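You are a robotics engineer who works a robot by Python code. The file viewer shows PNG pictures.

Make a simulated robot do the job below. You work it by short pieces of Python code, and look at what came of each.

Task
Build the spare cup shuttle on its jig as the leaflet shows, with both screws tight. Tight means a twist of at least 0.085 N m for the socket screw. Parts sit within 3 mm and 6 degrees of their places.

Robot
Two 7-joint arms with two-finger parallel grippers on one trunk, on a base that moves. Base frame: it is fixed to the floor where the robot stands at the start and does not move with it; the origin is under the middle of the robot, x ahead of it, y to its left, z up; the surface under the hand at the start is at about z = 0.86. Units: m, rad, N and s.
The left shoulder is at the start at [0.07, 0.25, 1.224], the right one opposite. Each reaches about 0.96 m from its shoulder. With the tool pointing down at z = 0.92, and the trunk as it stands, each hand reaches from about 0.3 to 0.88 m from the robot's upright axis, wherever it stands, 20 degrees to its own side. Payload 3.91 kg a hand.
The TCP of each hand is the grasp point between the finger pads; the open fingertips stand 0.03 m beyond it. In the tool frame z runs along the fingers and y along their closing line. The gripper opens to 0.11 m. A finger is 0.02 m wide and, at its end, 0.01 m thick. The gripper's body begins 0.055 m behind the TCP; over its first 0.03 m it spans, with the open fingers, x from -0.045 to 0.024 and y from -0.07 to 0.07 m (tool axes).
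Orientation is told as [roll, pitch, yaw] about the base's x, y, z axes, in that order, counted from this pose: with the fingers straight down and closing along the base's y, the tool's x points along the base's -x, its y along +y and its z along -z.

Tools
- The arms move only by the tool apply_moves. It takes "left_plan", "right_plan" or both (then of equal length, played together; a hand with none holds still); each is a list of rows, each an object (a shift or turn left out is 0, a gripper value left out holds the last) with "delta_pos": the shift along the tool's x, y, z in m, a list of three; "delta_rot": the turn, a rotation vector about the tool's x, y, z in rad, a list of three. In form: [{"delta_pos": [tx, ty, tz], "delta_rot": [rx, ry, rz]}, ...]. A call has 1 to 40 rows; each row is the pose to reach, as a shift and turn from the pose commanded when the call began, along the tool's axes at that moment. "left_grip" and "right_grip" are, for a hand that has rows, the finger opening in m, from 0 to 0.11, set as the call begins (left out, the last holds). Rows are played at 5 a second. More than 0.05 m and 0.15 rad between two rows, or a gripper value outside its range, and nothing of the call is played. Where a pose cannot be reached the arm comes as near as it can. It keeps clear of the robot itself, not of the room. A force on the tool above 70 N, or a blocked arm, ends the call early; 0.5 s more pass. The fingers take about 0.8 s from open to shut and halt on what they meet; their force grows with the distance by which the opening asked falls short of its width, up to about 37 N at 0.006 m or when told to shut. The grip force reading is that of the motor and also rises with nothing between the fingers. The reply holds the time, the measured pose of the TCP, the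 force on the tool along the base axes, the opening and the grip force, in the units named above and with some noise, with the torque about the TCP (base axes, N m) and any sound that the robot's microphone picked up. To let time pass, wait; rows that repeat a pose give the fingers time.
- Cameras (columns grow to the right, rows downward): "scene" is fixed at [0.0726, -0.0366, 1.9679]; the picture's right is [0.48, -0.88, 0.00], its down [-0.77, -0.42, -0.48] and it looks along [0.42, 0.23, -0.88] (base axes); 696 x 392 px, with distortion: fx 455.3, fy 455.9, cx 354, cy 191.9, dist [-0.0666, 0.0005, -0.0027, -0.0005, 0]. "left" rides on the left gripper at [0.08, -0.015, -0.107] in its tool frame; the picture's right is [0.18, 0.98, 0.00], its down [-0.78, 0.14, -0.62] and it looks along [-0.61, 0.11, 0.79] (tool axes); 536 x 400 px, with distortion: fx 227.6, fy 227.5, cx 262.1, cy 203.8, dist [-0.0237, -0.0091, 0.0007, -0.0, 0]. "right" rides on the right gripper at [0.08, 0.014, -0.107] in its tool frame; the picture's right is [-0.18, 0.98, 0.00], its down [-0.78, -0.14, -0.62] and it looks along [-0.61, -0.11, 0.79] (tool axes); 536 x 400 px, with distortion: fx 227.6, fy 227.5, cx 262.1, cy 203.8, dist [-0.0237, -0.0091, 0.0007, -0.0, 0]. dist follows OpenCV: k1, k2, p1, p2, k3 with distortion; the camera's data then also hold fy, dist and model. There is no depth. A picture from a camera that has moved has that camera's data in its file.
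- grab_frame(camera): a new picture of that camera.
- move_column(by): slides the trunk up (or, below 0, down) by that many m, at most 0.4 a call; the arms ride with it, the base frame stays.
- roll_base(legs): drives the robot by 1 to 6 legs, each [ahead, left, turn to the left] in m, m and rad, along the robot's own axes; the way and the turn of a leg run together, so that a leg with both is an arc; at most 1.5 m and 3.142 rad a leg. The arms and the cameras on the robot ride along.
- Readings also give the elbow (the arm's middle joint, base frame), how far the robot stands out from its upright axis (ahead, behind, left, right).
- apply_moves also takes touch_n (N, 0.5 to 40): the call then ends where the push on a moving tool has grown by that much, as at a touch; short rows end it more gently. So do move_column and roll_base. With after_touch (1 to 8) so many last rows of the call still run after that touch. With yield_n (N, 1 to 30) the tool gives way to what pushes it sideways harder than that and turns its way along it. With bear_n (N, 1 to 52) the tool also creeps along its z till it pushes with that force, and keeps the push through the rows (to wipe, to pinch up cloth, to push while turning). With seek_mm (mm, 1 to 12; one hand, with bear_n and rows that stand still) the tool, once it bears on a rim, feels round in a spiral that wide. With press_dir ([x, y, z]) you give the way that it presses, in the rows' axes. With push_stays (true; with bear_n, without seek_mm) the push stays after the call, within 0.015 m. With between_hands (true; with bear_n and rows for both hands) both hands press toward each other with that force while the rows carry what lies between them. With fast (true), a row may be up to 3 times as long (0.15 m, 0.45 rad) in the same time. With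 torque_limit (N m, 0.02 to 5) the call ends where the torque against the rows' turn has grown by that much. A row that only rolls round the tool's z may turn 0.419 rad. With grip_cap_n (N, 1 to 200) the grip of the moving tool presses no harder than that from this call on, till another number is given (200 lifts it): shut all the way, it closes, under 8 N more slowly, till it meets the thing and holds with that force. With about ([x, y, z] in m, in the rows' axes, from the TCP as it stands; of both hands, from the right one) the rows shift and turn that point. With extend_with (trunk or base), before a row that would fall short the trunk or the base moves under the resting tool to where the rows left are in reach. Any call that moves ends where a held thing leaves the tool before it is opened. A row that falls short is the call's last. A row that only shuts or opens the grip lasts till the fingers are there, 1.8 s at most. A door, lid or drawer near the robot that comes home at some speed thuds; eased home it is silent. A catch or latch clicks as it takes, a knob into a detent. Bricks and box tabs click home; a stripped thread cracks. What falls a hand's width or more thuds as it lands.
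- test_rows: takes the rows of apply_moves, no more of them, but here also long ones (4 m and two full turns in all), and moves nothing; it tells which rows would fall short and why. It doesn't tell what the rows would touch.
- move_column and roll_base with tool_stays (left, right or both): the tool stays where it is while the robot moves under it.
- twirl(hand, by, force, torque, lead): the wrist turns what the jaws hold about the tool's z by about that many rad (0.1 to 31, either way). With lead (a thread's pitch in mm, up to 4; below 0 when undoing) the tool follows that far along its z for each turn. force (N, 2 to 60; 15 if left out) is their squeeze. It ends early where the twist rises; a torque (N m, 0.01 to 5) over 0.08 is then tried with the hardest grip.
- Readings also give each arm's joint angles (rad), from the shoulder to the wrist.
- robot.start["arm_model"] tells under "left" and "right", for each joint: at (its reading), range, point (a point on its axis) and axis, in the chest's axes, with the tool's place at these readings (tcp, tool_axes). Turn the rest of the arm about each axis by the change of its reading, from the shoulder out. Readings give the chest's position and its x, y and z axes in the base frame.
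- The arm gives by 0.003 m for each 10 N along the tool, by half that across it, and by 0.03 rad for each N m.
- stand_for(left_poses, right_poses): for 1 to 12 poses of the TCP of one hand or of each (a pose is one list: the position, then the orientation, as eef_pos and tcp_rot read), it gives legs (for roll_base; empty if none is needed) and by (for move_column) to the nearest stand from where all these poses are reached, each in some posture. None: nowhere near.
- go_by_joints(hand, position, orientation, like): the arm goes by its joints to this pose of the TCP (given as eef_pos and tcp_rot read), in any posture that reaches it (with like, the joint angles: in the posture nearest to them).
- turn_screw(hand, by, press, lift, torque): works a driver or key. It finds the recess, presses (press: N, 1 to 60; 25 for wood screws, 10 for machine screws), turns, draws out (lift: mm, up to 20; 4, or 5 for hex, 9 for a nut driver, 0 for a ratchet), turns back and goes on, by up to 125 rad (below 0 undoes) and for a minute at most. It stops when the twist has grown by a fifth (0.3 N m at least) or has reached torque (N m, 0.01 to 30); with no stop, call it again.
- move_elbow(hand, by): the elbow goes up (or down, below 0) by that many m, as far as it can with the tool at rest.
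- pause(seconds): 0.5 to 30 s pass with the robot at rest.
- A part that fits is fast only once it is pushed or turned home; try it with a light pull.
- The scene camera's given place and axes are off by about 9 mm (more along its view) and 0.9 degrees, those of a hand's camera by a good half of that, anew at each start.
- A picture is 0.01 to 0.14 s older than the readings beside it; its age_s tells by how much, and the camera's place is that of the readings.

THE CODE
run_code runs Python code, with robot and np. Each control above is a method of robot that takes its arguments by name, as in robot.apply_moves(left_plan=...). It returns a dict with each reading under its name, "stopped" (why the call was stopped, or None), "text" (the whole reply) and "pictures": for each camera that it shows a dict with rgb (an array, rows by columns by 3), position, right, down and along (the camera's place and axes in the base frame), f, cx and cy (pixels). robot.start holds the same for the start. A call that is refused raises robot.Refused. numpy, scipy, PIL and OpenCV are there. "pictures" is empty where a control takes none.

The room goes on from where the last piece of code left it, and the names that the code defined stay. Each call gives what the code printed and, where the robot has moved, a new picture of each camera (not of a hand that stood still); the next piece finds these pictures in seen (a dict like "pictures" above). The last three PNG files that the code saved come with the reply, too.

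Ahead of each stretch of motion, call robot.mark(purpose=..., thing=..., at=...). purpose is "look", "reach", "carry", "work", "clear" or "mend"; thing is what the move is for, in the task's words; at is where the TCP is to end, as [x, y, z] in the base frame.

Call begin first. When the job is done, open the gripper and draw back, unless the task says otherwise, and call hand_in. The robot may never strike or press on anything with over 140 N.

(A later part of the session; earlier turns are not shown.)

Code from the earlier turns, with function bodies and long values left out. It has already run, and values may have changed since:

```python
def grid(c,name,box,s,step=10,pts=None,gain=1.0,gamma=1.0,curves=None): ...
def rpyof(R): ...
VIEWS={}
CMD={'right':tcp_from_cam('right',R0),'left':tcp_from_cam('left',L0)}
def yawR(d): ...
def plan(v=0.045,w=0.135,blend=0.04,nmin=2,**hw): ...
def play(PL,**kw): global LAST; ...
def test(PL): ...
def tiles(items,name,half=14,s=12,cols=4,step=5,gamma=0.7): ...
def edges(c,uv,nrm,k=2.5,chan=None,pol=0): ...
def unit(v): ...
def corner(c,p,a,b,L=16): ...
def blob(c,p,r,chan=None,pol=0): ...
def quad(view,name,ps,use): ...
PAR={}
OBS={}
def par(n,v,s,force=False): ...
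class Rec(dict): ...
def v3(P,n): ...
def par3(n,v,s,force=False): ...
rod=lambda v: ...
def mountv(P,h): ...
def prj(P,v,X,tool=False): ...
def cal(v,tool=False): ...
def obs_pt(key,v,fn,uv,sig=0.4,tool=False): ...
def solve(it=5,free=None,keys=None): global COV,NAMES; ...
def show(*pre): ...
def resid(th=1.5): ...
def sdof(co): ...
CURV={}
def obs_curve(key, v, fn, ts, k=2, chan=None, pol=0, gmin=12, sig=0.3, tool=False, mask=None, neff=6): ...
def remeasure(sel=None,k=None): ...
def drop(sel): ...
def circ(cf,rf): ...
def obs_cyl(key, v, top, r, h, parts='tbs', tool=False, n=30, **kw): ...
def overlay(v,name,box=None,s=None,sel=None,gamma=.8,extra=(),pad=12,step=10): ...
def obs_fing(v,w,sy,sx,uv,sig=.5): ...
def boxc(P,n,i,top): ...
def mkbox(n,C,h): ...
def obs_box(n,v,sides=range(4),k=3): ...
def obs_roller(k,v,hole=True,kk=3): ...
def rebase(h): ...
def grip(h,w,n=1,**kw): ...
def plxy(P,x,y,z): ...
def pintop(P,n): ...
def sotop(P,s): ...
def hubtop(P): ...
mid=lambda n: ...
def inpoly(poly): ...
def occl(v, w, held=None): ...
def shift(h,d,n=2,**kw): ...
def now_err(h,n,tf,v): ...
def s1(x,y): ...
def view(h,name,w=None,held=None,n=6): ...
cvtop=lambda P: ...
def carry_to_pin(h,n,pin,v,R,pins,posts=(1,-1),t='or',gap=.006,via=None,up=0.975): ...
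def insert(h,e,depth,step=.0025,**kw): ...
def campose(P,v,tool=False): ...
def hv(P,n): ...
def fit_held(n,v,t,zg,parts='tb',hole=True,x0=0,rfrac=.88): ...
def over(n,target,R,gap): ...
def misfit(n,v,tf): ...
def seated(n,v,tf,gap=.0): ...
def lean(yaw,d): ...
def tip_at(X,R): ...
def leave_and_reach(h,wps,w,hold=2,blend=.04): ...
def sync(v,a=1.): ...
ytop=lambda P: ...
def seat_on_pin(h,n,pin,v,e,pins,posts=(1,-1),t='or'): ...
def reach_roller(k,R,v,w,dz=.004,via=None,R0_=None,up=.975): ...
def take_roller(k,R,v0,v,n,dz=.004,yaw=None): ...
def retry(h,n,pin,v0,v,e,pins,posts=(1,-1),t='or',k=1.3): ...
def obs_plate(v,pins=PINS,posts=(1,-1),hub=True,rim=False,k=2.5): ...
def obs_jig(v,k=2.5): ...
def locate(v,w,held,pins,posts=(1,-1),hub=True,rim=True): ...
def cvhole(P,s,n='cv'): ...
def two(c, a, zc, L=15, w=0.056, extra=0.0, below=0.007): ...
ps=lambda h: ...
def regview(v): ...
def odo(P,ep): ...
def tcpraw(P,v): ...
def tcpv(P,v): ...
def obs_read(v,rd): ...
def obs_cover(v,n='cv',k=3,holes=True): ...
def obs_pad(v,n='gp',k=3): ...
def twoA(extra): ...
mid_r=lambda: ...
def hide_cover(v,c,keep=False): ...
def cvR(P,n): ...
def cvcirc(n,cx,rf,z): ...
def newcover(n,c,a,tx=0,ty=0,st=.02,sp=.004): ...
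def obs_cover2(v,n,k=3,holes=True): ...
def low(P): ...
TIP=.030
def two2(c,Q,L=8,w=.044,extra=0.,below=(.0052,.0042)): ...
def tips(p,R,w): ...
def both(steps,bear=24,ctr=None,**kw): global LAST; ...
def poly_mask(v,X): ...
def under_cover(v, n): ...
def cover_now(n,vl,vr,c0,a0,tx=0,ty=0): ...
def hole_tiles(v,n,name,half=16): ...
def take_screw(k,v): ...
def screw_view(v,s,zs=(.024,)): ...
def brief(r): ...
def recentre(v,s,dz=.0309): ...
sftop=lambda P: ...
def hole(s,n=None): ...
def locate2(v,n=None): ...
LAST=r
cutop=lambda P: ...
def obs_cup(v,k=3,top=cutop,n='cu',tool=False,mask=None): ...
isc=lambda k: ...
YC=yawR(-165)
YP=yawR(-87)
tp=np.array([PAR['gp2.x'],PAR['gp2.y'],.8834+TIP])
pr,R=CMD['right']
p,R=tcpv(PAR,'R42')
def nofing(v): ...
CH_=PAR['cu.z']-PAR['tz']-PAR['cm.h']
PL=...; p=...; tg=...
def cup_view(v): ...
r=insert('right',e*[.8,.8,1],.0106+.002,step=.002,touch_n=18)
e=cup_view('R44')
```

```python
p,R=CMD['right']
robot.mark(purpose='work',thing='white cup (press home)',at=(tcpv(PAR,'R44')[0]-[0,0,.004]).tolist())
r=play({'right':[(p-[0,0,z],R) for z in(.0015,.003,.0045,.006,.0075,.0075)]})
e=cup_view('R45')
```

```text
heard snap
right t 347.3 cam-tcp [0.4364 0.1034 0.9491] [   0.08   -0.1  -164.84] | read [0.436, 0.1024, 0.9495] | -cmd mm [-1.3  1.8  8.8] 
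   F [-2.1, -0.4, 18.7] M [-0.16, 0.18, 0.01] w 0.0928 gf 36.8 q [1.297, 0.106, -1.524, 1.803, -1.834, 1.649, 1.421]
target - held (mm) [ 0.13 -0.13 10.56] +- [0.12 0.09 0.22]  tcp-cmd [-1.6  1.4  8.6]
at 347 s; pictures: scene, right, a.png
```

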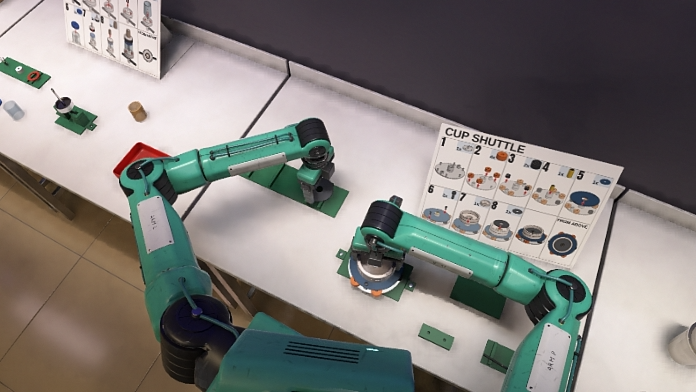

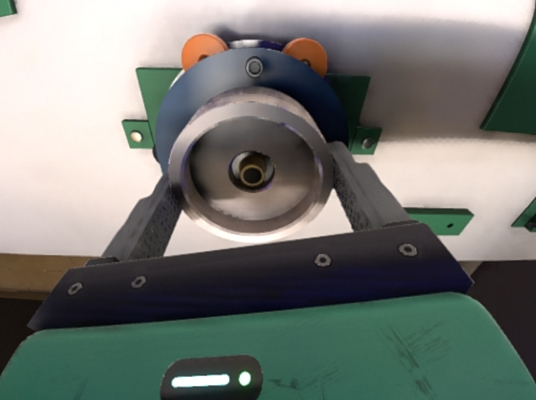

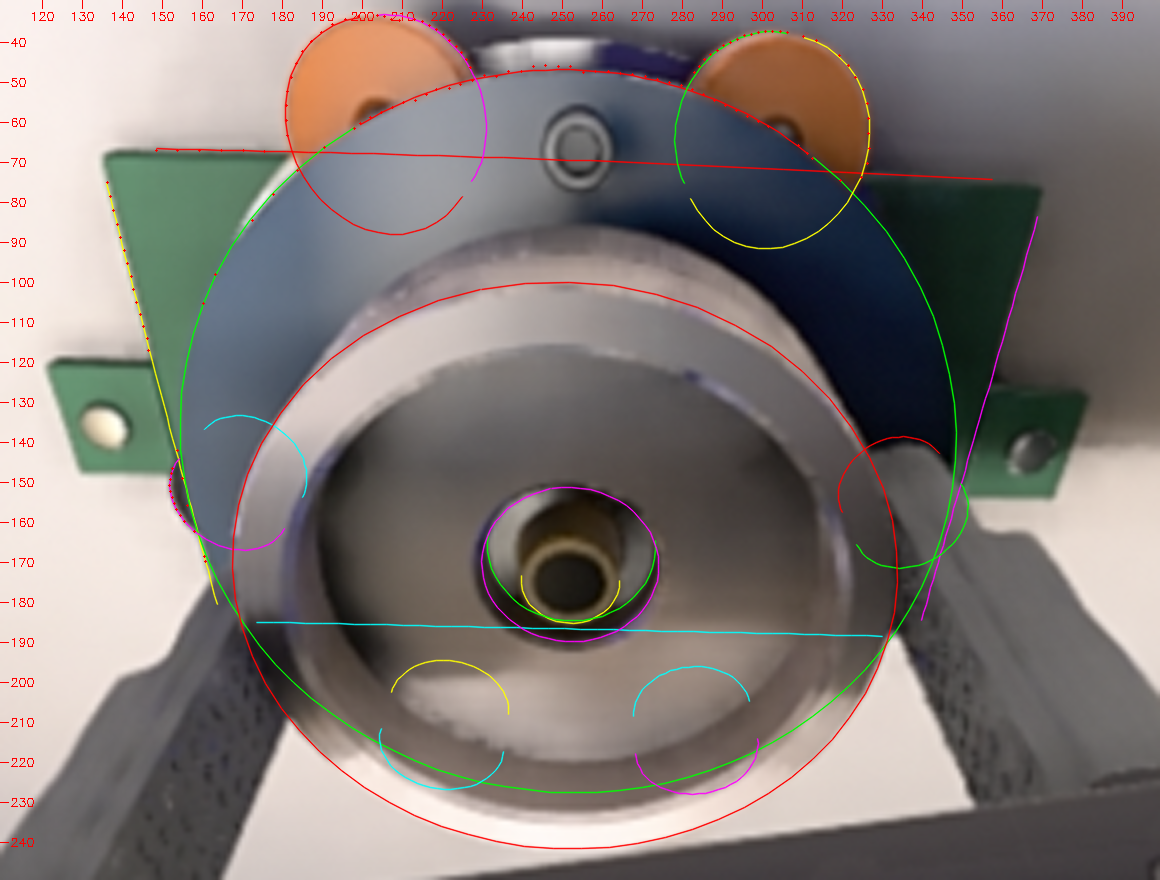

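```python
p,R=CMD['right']; p=p+[-.0004,0,0]
robot.mark(purpose='work',thing='white cup (light pull)',at=(tcpv(PAR,'R45')[0]).tolist())
r=play({'right':[(p+[0,0,z],R) for z in(.003,.006,.0085,.0095,.0095,.0095)]})
e=cup_view('R46')
if e[2]>.0098:
    robot.mark(purpose='clear',thing='white cup',at=[.42,-.17,1.04])
    sync('L50',.6); tp=np.array([PAR['gp2.x'],PAR['gp2.y']-.0004,PAR['gp2.z']+TIP-.003]); pr=CMD['right'][0]
    PL=plan(right=[(pr+[0,0,.07],R),([.42,-.17,1.04],R)],left=[(tp,YP)],blend=.035)
    PL={h:[CMD[h]]*2+ps for h,ps in PL.items()}
    if 'every row' in test(PL)['text']:
        play(PL,right_grip=.11)
        view('left','L51'); obs_box('lm','L51'); obs_pad('L51','gp2',3); solve(2); remeasure(lambda k:k[0]=='L51',k=1.5); solve(1)
        p,R=tcpv(PAR,'L51'); print('pad top in tool',(v3(PAR,'gp2')-p)@R*1e3, np.degrees(rpyof(R)))
        grid(L51,'b.png',(170,105,360,230),7,gamma=.5)
```

```text
right t 348.6 cam-tcp [0.4365 0.1031 0.9493] [  -0.03   -0.04 -164.82] | read [0.4361, 0.1021, 0.9496] | -cmd mm [-0.8  1.5 -0.6] 
   F [1.0, 3.0, -2.1] M [0.03, 0.07, 0.0] w 0.0928 gf 37.4 q [1.297, 0.11, -1.524, 1.812, -1.836, 1.649, 1.426]
target - held (mm) [ 0.14 -0.03 10.54] +- [0.12 0.09 0.22]  tcp-cmd [-1.2  1.3 -0.9]
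[13, 13] every row is in reach
right t 352.0 cam-tcp [ 0.4205 -0.1715  1.0404] [  -0.03    0.03 -164.86] | read [0.4199, -0.1718, 1.0382] | -cmd mm [ 0.5 -1.5  0.4] 
   F [0.2, -0.2, -0.1] M [0.01, 0.0, 0.02] w 0.1102 gf 0.0 q [1.368, 0.843, -1.319, 2.297, -1.607, 1.733, 1.176]
left t 352.0 cam-tcp [0.5617 0.3404 0.9118] [ -0.29  -0.16 -87.21] | read [0.5614, 0.3395, 0.9114] | -cmd mm [ 0.9 -0.   1.2] 
   F [-0.6, 0.2, 0.1] M [0.0, 0.02, -0.04] w 0.0896 gf 0.0 q [1.073, 0.997, -1.23, 1.799, 1.299, -1.546, -0.764]
pad top in tool [ 0.8385  0.3375 27.5626] [ -0.2979  -0.1375 -87.245 ]
at 352 s; pictures: scene, right, left, a.png, b.png
```

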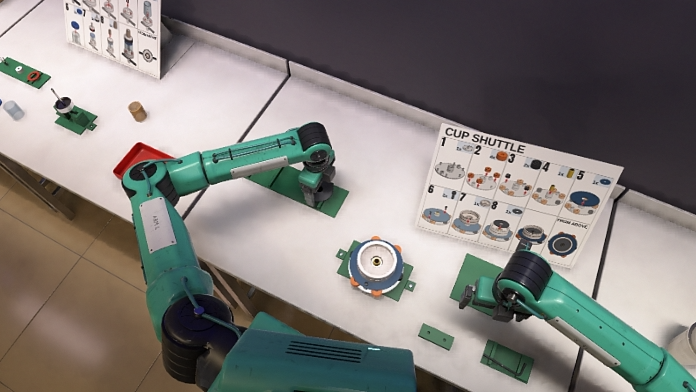

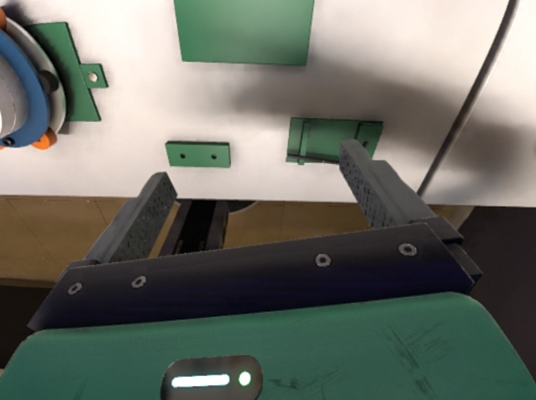

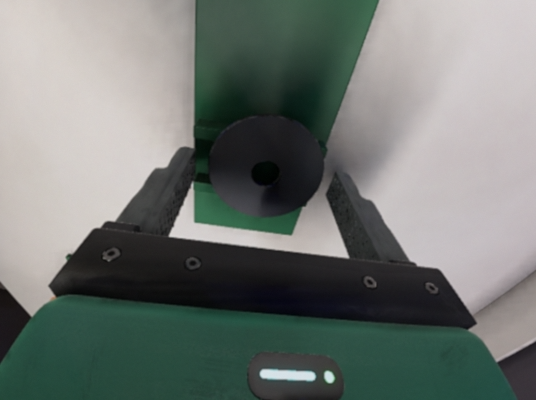

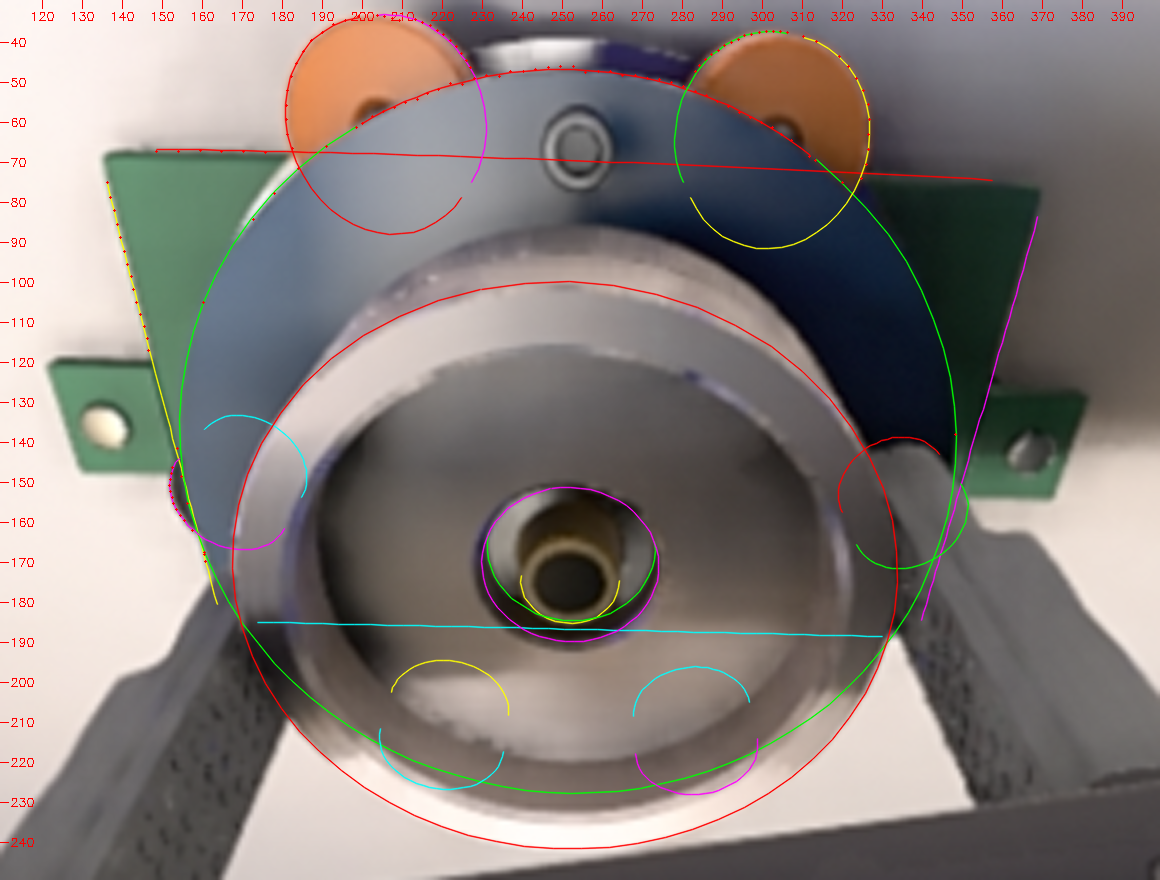

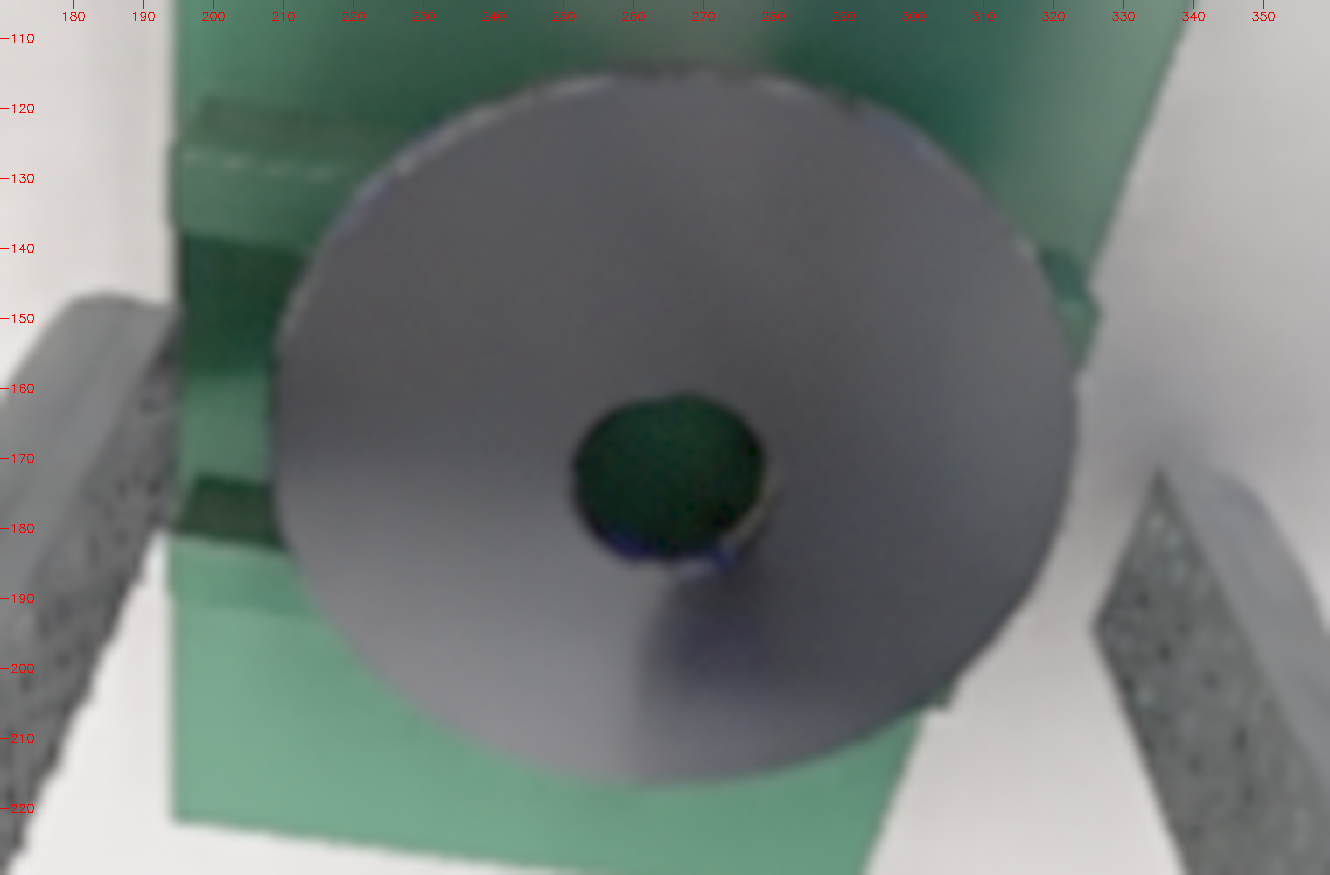

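```python
p,R=CMD['left']; p=p-[0,0,.0007]
robot.mark(purpose='reach',thing='grey pad',at=p.tolist())
r=play({'left':[(p,R)]*5},left_grip=0.0,grip_cap_n=22)
view('left','L52'); obs_box('lm','L52'); solve(1)
p,Rv=tcpv(PAR,'L52'); print('engagement',(TIP-(p[2]-PAR['gp2.z']))*1e3)
def padfit(n,v,z0,sz=.0004,st=.004):
    par3(n,[.0008,0,z0],[.003,.001,sz],True); par(n+'.tx',0,st,True); par(n+'.ty',0,st*4,True)
    cf=lambda rf,z:(lambda P,t:v3(P,n)+np.c_[rf(P)*np.cos(t),rf(P)*np.sin(t),0*t+z(P)]@rod([P[n+'.tx'],P[n+'.ty'],0]).T)
    d=campose(PAR,v,True)[0]; az=np.arctan2(d[1],d[0]); al=np.arccos(PAR['gp.r']/np.hypot(d[0],d[1]))
    for k in(4,2.5,1.5):
        obs_curve((n,'t'),v,cf(lambda P:P['gp.r'],lambda P:0),np.linspace(az+al,az+2*np.pi-al,40),k=k,tool=True,mask=nofing(v))
        obs_curve((n,'b'),v,cf(lambda P:P['gp.r'],lambda P:P['gp.th']),np.linspace(az-al,az+al,30),k=k,tool=True,mask=nofing(v))
        obs_curve((n,'i'),v,cf(lambda P:P['gp.ri'],lambda P:0),np.linspace(0,6.28,30),k=min(k,2.5),tool=True,neff=3)
        solve(2,keys=lambda k:k[0]==v,free=lambda a:a.startswith(n+'.'))
    show(n)
z0=p[2]-PAR['gp2.z']; padfit('hp0','L52',z0,st=.001)
if .072<r['left_grip_width']<.077:
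    CUPTOP=tcpv(PAR,'R46')[0]+tcpv(PAR,'R46')[1]@v3(PAR,'hc'); print(CUPTOP)
    robot.mark(purpose='carry',thing='grey pad',at=(CUPTOP+[0,0,TIP]).tolist())
    p=CMD['left'][0]; play(plan(left=[(p+[0,0,.014],YP)],v=.007))
    view('left','L53'); padfit('hp1','L53',z0,.002,.02); overlay('L53','a.png',(170,100,360,235),gamma=.6)
```

```text
left t 353.7 cam-tcp [0.5593 0.3403 0.9098] [ -0.19  -0.05 -87.17] | read [0.5611, 0.3393, 0.9109] | -cmd mm [-1.5 -0.1 -0.1] 
   F [-0.2, 0.0, 0.2] M [0.01, -0.02, -0.02] w 0.0749 gf 21.7 q [1.07, 0.997, -1.23, 1.801, 1.295, -1.545, -0.763]
engagement 3.38392802055984
hp0 .x=1.12(0.12) .y=0.01(0.09) .z=26.32(0.23) .tx=-0.02(0.99) .ty=-0.19(3.46)
[0.4358 0.1031 0.9382]
left t 354.6 cam-tcp [0.5589 0.3401 0.9243] [ -0.29  -0.11 -87.34] | read [0.5608, 0.3391, 0.9244] | -cmd mm [-1.9 -0.3  0.4] 
   F [0.3, 0.0, -0.4] M [0.0, 0.02, 0.07] w 0.0749 gf 21.6 q [1.087, 1.0, -1.22, 1.812, 1.311, -1.569, -0.761]
hp1 .x=1.19(0.18) .y=0.12(0.11) .z=26.38(0.40) .tx=9.54(7.56) .ty=-5.67(8.72)
at 355 s; pictures: scene, left, a.png
```

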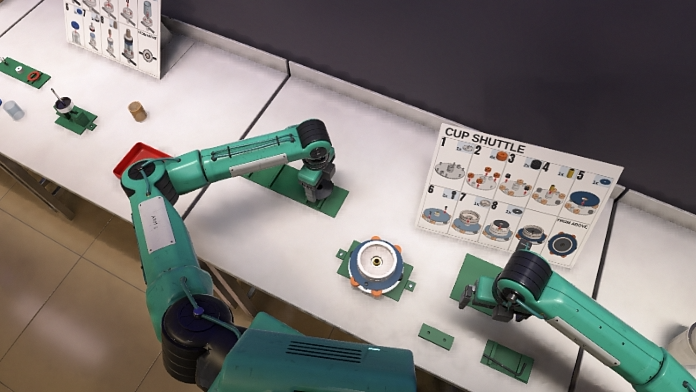

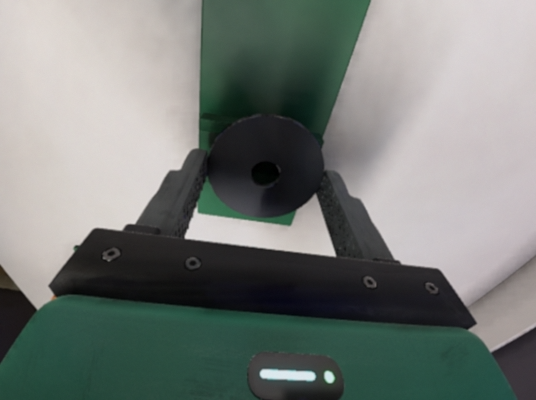

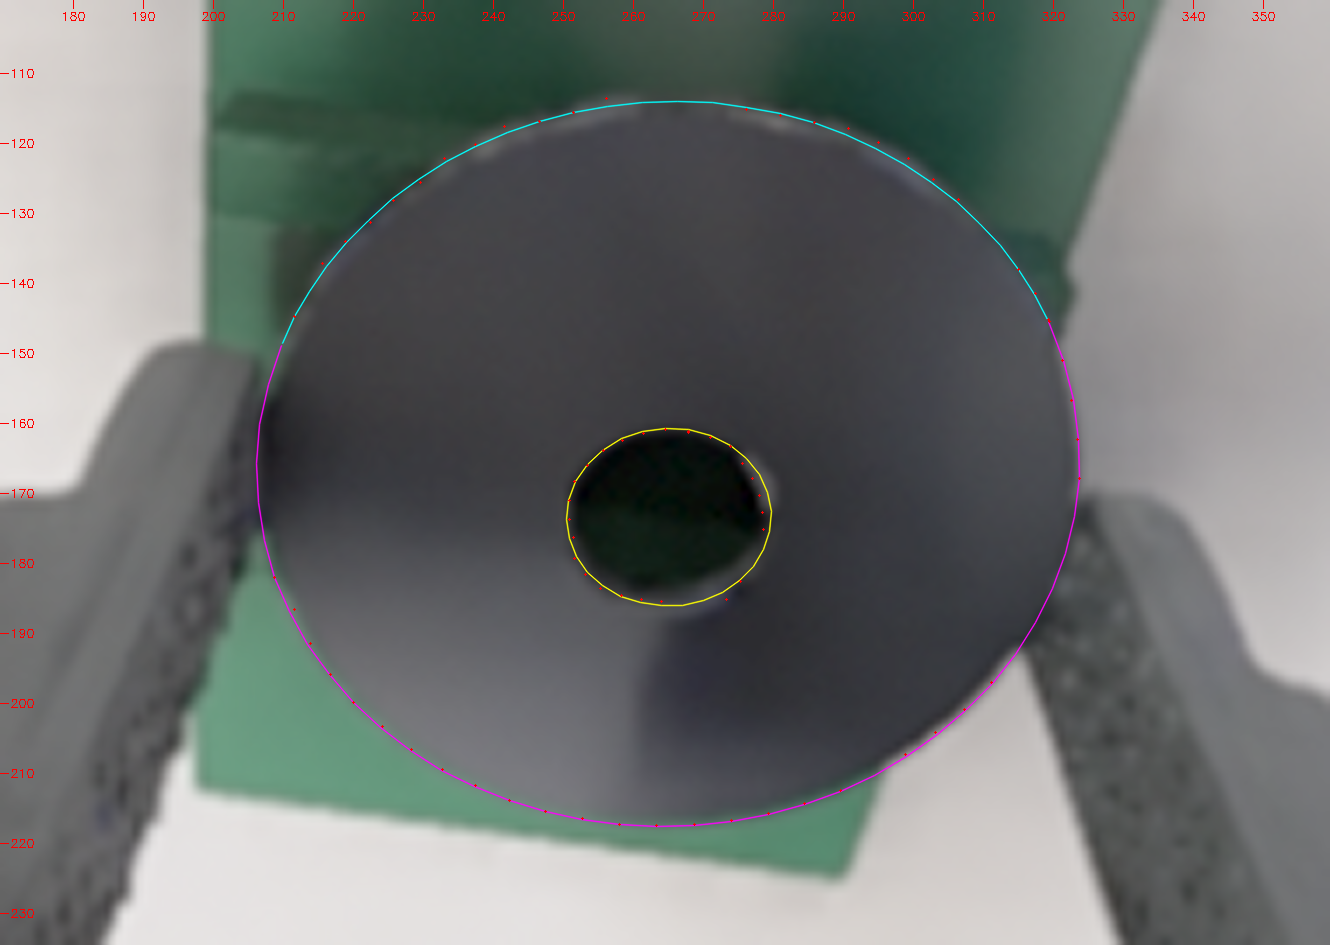

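```python
par3('hp',[.0007,.0001,.0302],.0001,True)
tg=CUPTOP+[0,0,.005]-YP@v3(PAR,'hp'); p=CMD['left'][0]
PL=plan(left=[(p+[-.02,-.035,.07],YP),(tg+[.002,.005,.028],YP),(tg,YP)],blend=.04,v=.03); PL['left']+=[PL['left'][-1]]
play(PL)
par3('cp',CUPTOP,[.0003,.0003,.0005],True)
def pad_view(v,n=None):
    view('left',v); t=np.linspace(0,6.28,60); p,R=tcpv(PAR,v)
    if n:
        padfit(n,v,z0,.002,.02)
        for k in [k for k in CURV if k[0]==v]: del CURV[k]
        X=np.vstack([p+(v3(PAR,n)+np.c_[.0395*np.cos(t),.0395*np.sin(t),0*t+z])@R.T for z in(0,.004)]); VIEWS[v]['occ']=VIEWS[v]['occ']|(poly_mask(v,X)>0)
    obs_cyl('cp',v,lambda P:v3(P,'cp'),lambda P:P['cu.r'],lambda P:P['cu.h'],'tb',k=3.5,n=40,gmin=15)
    solve(2,keys=lambda k:k[0]==v,free=lambda a:a.split('.')[0]==v); remeasure(lambda k:k[0]==v,k=2)
    for k in [k for k in CURV if k[0]==v]: del CURV[k]
    X=np.vstack([CUPTOP+np.c_[.05*np.cos(t),.05*np.sin(t),0*t+z] for z in(0,-.033)]); occ=VIEWS[v]['occ']; VIEWS[v]['occ']=occ|(poly_mask(v,X)>0)
    obs_box('lm',v); locate2(v); VIEWS[v]['occ']=occ
    e=misfit('hp',v,lambda P:v3(P,'cp'))
    overlay(v,'a.png',(150,40,390,250),gamma=.6,extra=[prj(PAR,v,circ(lambda P:v3(P,'cp'),lambda P:r_)(PAR,t)) for r_ in(.0476,.0389)]); return e
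e=pad_view('L54','hp2')
```

```text
left t 358.8 cam-tcp [0.4345 0.1035 0.9747] [ -0.28  -0.09 -87.18] | read [0.4349, 0.1026, 0.9751] | -cmd mm [-1.2  1.1  1.3] 
   F [0.6, 0.2, -0.9] M [0.0, 0.0, -0.01] w 0.0749 gf 21.5 q [1.225, 0.609, -1.365, 2.168, 1.337, -1.726, -0.016]
hp2 .x=1.62(0.24) .y=-0.50(0.13) .z=25.77(0.53) .tx=-11.53(7.83) .ty=5.85(10.21)
target - held (mm) [ 1.03 -1.1  -5.74] +- [0.12 0.17 0.32]  tcp-cmd [-0.9  1.1  0.9]
at 359 s; pictures: scene, left, a.png
```

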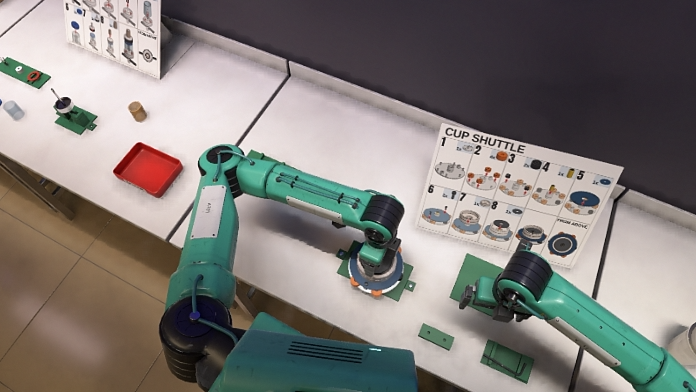

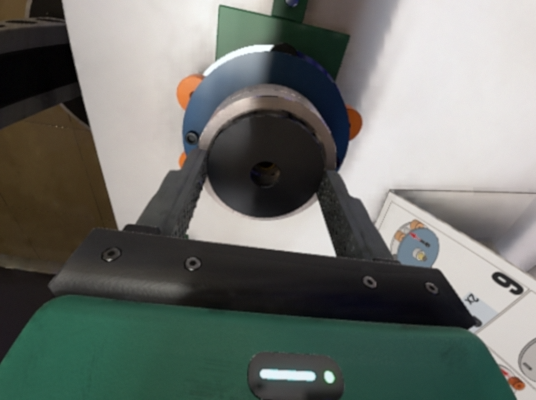

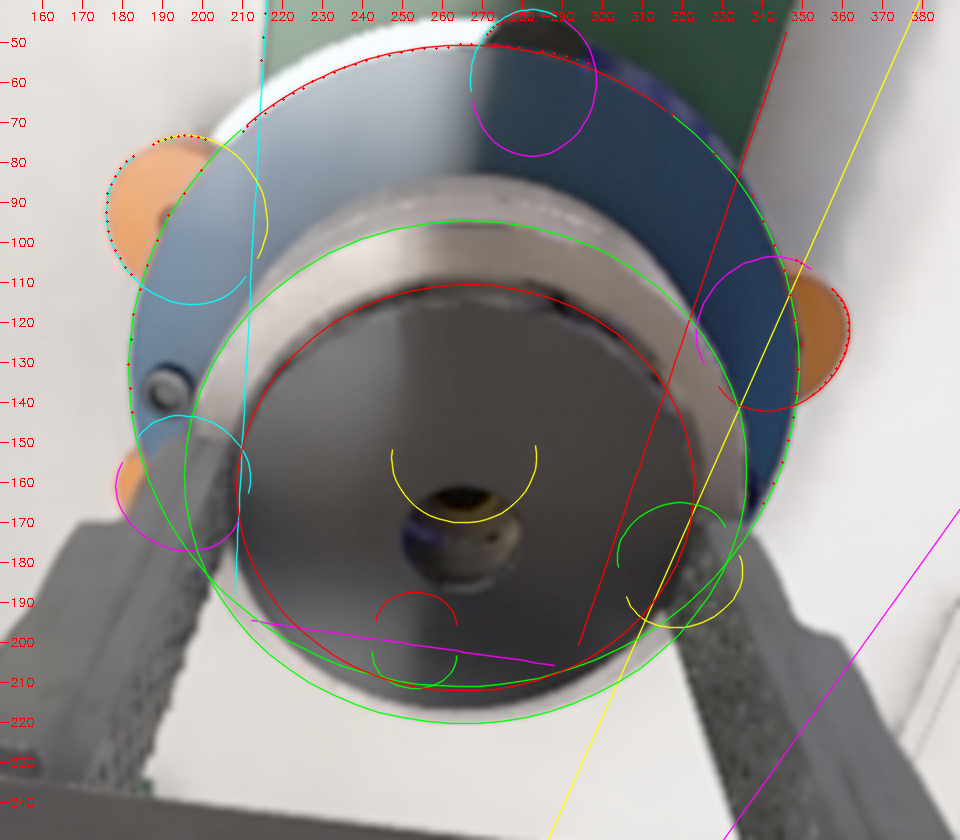

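```python
ee=e*np.array([.7,.8,1])
robot.mark(purpose='carry',thing='grey pad',at=[float(x) for x in CMD['left'][0]+ee])
r=insert('left',ee,0.0005,step=.0015,touch_n=4)
print(r['text'][:600])
e=pad_view('L55','hp2'); print(e*1000, tcpv(PAR,'L55')[0], CMD['left'][0], LAST['left_eef_pos'])
```

```text
left t 360.1 cam-tcp [0.4349 0.1029 0.9683] [ -0.18   0.04 -87.22] | read [0.4358, 0.1014, 0.9687] | -cmd mm [-1.5  1.3  1.2] 
   F [1.7, 0.3, 1.2] M [0.01, 0.0, -0.01] w 0.0749 gf 21.1 q [1.218, 0.607, -1.372, 2.162, 1.323, -1.721, -0.017]
time_s: 360.1
left_eef_pos: [0.4358, 0.1014, 0.9687]
left_tcp_rot: [-0.002, -0.003, -1.519]
left_force: [1.7, 0.3, 1.2]
left_moment: [0.01, 0.0, -0.01]
left_grip_width: 0.0749
left_grasp_force: 21.1
left_joint angles: [1.218, 0.607, -1.372, 2.162, 1.323, -1.721, -0.017]
left_elbow: [0.3873, 0.4653, 1.1099]
right_eef_pos: [0.419, -0.1727, 1.0406]
right_tcp_rot: [-0.003, -0.001, -2.879]
right_force: [0.7, 0.1, -0.4]
right_moment: [-0.02, -0.02, -0.03]
right_grip_width: 0.1102
right_grasp_force: 0.1
right_joint angles: [1.37, 0.841, -1.321, 2.297, -1.607, 1.733, 1.178]
right_elbow: [0.349, -0.529
hp2 .x=2.12(0.20) .y=-0.48(0.11) .z=24.31(0.45) .tx=-2.96(7.24) .ty=32.18(8.70)
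target - held (mm) [ 0.15  0.06 -0.53] +- [0.11 0.16 0.31]  tcp-cmd [-0.7  0.8  1.9]
[ 0.1533  0.062  -0.5278] [0.4357 0.1024 0.969 ] [0.4364 0.1016 0.9671] [0.4358, 0.1014, 0.9687]
at 360 s; pictures: scene, left, a.png
```

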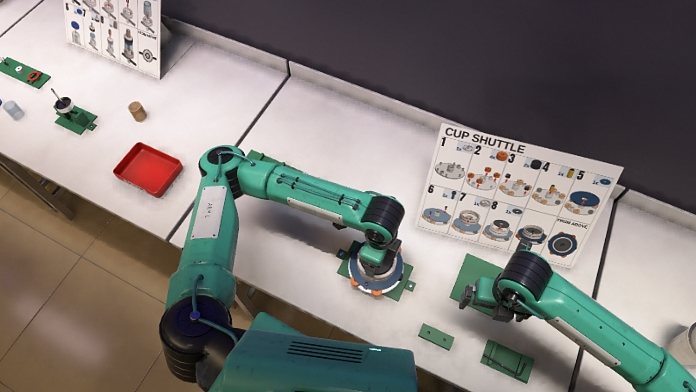

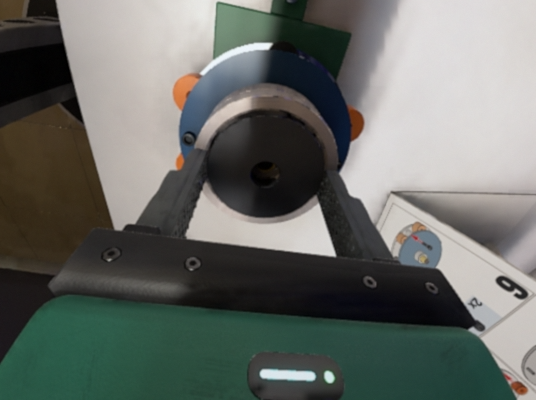

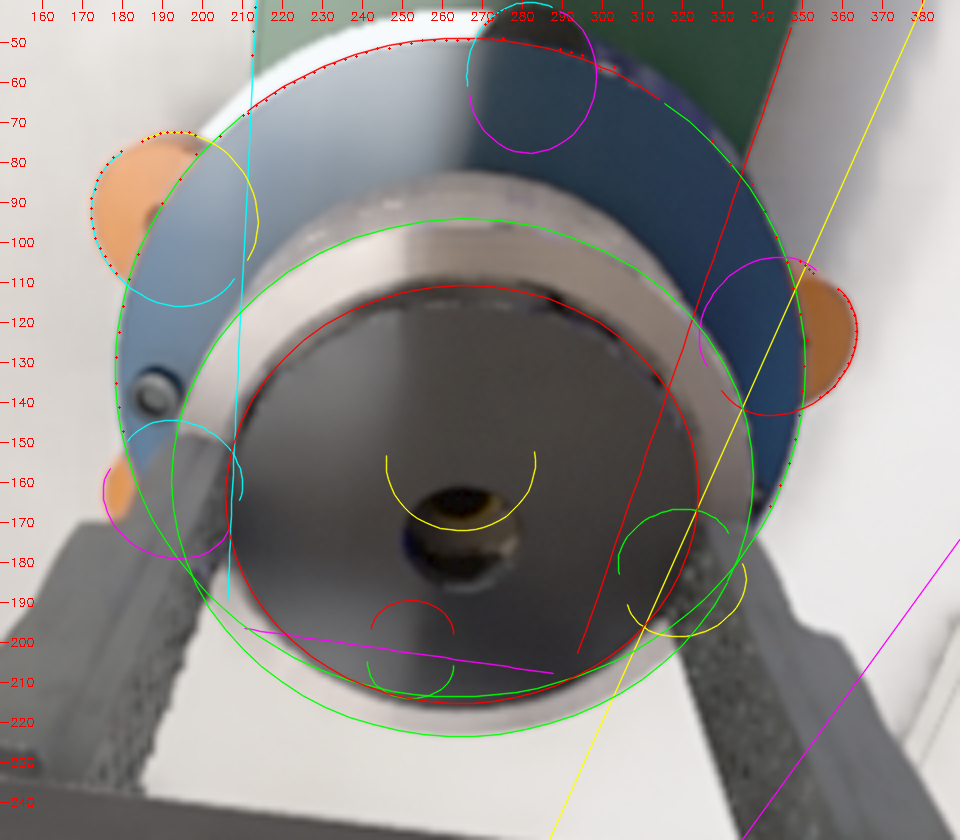

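```python
print(v3(PAR,'hp')*1000)
robot.mark(purpose='carry',thing='grey pad',at=[float(x) for x in CMD['left'][0]])
r=grip('left',0.085,2)
print(r['text'][-300:])
view('left','L56'); grid(L56,'a.png',(170,60,370,250),5,gamma=.6)
```

```text
[ 0.7  0.1 30.2]
left t 360.8 cam-tcp [0.4345 0.1028 0.9682] [ -0.14   0.1  -87.25] | read [0.4353, 0.1013, 0.9687] | -cmd mm [-2.   1.2  1.1] 
   F [-0.5, -0.3, 2.7] M [0.04, -0.04, 0.02] w 0.085 gf 0.8 q [1.218, 0.607, -1.374, 2.162, 1.323, -1.721, -0.016]
rn about the tool's z of: [2.967, -3.142]
trunk travel left (down, up): [-0.659, 0.281]
robot x, y, heading: [-0.0007, 0.0055, -0.003]
stands out: [0.525, 0.29, 0.535, 0.612]
chest position: [0.0045, 0.0022, 1.2241]
chest axes: [[1.0, 0.0041, -0.0035], [-0.0041, 1.0, 0.0004], [0.0035, -0.0003, 1.0]]
at 361 s; pictures: scene, left, a.png
```

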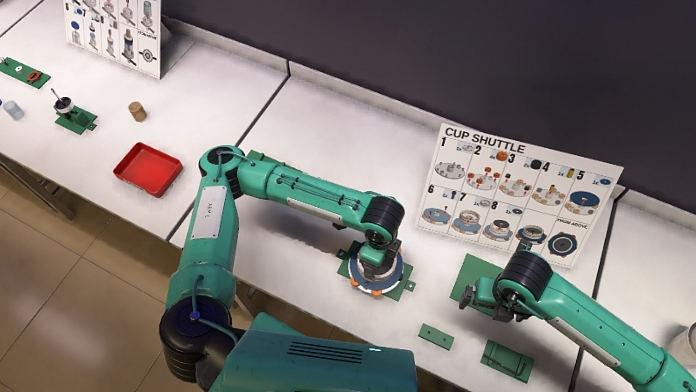

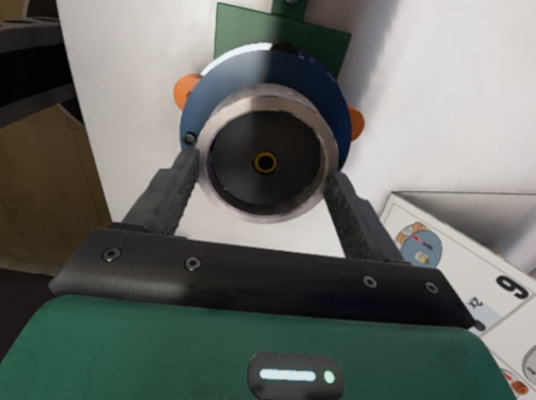

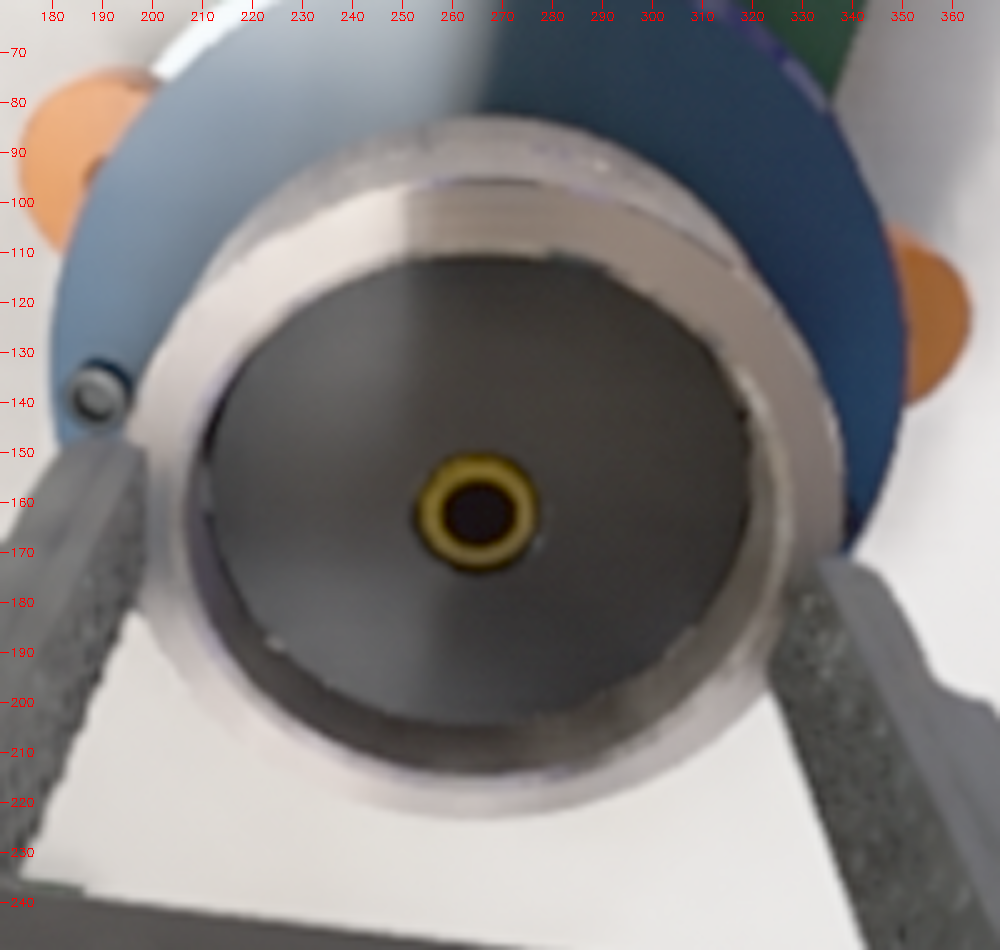

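```python
e=pad_view('L57'); print(e*1000)
t=np.linspace(0,6.28,80); c=v3(PAR,'cp'); print(c, tcpv(PAR,'L57')[0])
ex=[]
for dz in (-.0122,-.008):
    for r_ in (.0377,.0095):
        ex.append(prj(PAR,'L57',c+np.c_[r_*np.cos(t),r_*np.sin(t),0*t+dz]))
import cv2
from PIL import Image
box=(195,95,340,230); s=8
im=(255*(np.asarray(L57['rgb'],float)/255)**.5).clip(0,255).astype(np.uint8)[box[1]:box[3],box[0]:box[2]]
im=cv2.resize(im,None,fx=s,fy=s,interpolation=cv2.INTER_CUBIC)
for i,q in enumerate(ex):
    col=(0,255,0) if i<2 else (255,0,0)
    for u in q: cv2.circle(im,(int((u[0]-box[0]+.5)*s),int((u[1]-box[1]+.5)*s)),1,col,-1)
Image.fromarray(im).save('a.png')
```

```text
target - held (mm) [ 0.59  0.07 -0.54] +- [0.11 0.16 0.3 ]  tcp-cmd [-1.1  0.8  1.9]
[ 0.5859  0.0702 -0.5439]
[0.4359 0.1031 0.9383] [0.4353 0.1023 0.969 ]
at 361 s; pictures: a.png
```

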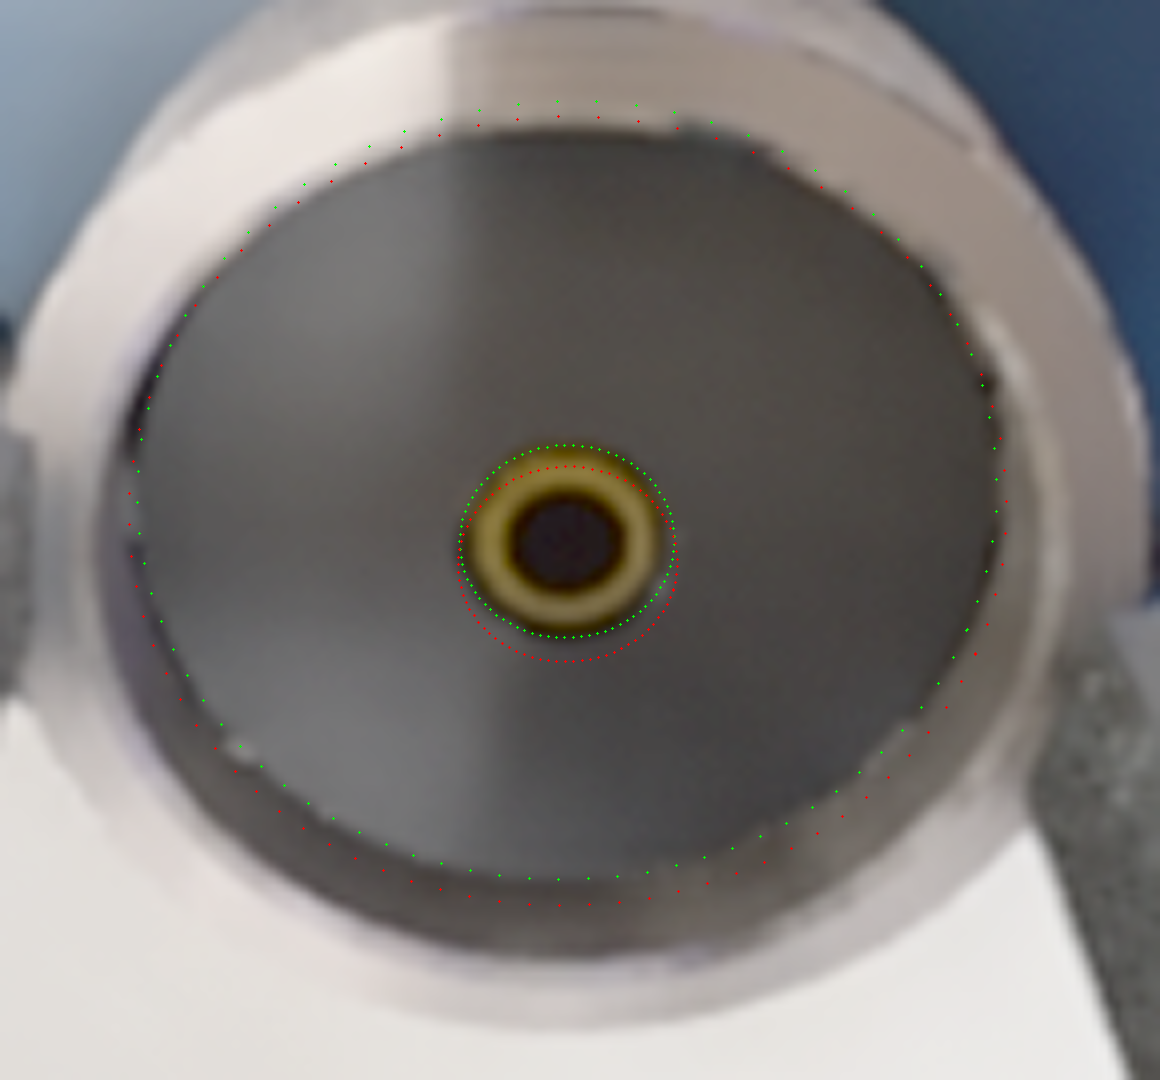

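```python
p,R=CMD['left']
robot.mark(purpose='work',thing='grey pad',at=[float(p[0]),float(p[1]),0.9563])
r=play({'left':[(p+[0,0,.003],R)]*3},left_grip=0.036)
if r['left_grip_width']<0.042:
    q=np.array([p[0],p[1],0.9555])
    r=play({'left':[(q+[0,0,z],R) for z in (.010,.005,.002,0,-.002,-.004,-.006,-.008)]},touch_n=18)
    print(r['stopped'], [l for l in r['text'].split('\n') if 'heard' in l or 'sound' in l])
    view('left','L58'); grid(L58,'a.png',(170,60,370,250),5,gamma=.6)
```

```text
left t 361.9 cam-tcp [0.4356 0.103  0.9713] [ -0.12  -0.21 -87.19] | read [0.4358, 0.1012, 0.9705] | -cmd mm [-0.8  1.5  1.1] 
   F [-0.5, -0.2, -0.2] M [-0.03, 0.01, -0.01] w 0.0552 gf 0.1 q [1.22, 0.609, -1.368, 2.166, 1.326, -1.721, -0.016]
at 362 s; pictures: scene, left
```

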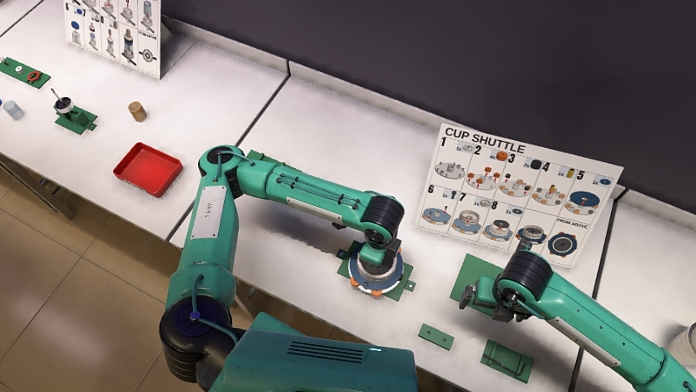

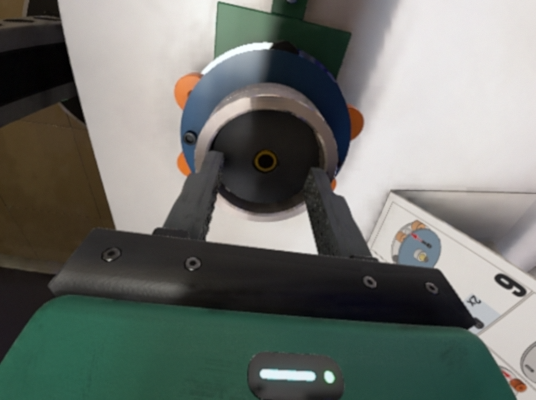

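```python
q=np.array([p[0],p[1],0.9555])
r=play({'left':[(q+[0,0,z],R) for z in (.0143,.0138,.010,.005,.002,0,-.002,-.004,-.006,-.008)]},left_grip=0.036,grip_cap_n=200,touch_n=18)
print(r['stopped'], [l for l in r['text'].split('\n') if 'heard' in l or 'sound' in l])
e=pad_view('L58'); print(e*1000, tcpv(PAR,'L58')[0])
```

```text
STOPPED: stopped in row 10 (left hand): the force on the tool changed by as much as was asked; the commanded pose now lies on the row's line, as far along as the tool got
left t 365.3 cam-tcp [0.4359 0.1028 0.9567] [ -0.09   0.02 -87.31] | read [0.4367, 0.1016, 0.9569] | -cmd mm [-0.6  1.2  9.2] 
   F [1.3, 0.4, 3.1] M [-0.01, -0.09, -0.03] w 0.0372 gf 0.1 q [1.197, 0.609, -1.384, 2.154, 1.295, -1.705, -0.03]
stopped in row 10 (left hand): the force on the tool changed by as much as was asked; the commanded pose now lies on the row's line, as far along as the tool got []
target - held (mm) [-0.48 -0.09 12.05] +- [0.1  0.16 0.29]  tcp-cmd [-0.1  1.   8.9]
[-0.4826 -0.0919 12.0538] [0.4364 0.1025 0.9564]
at 365 s; pictures: scene, left, a.png
```

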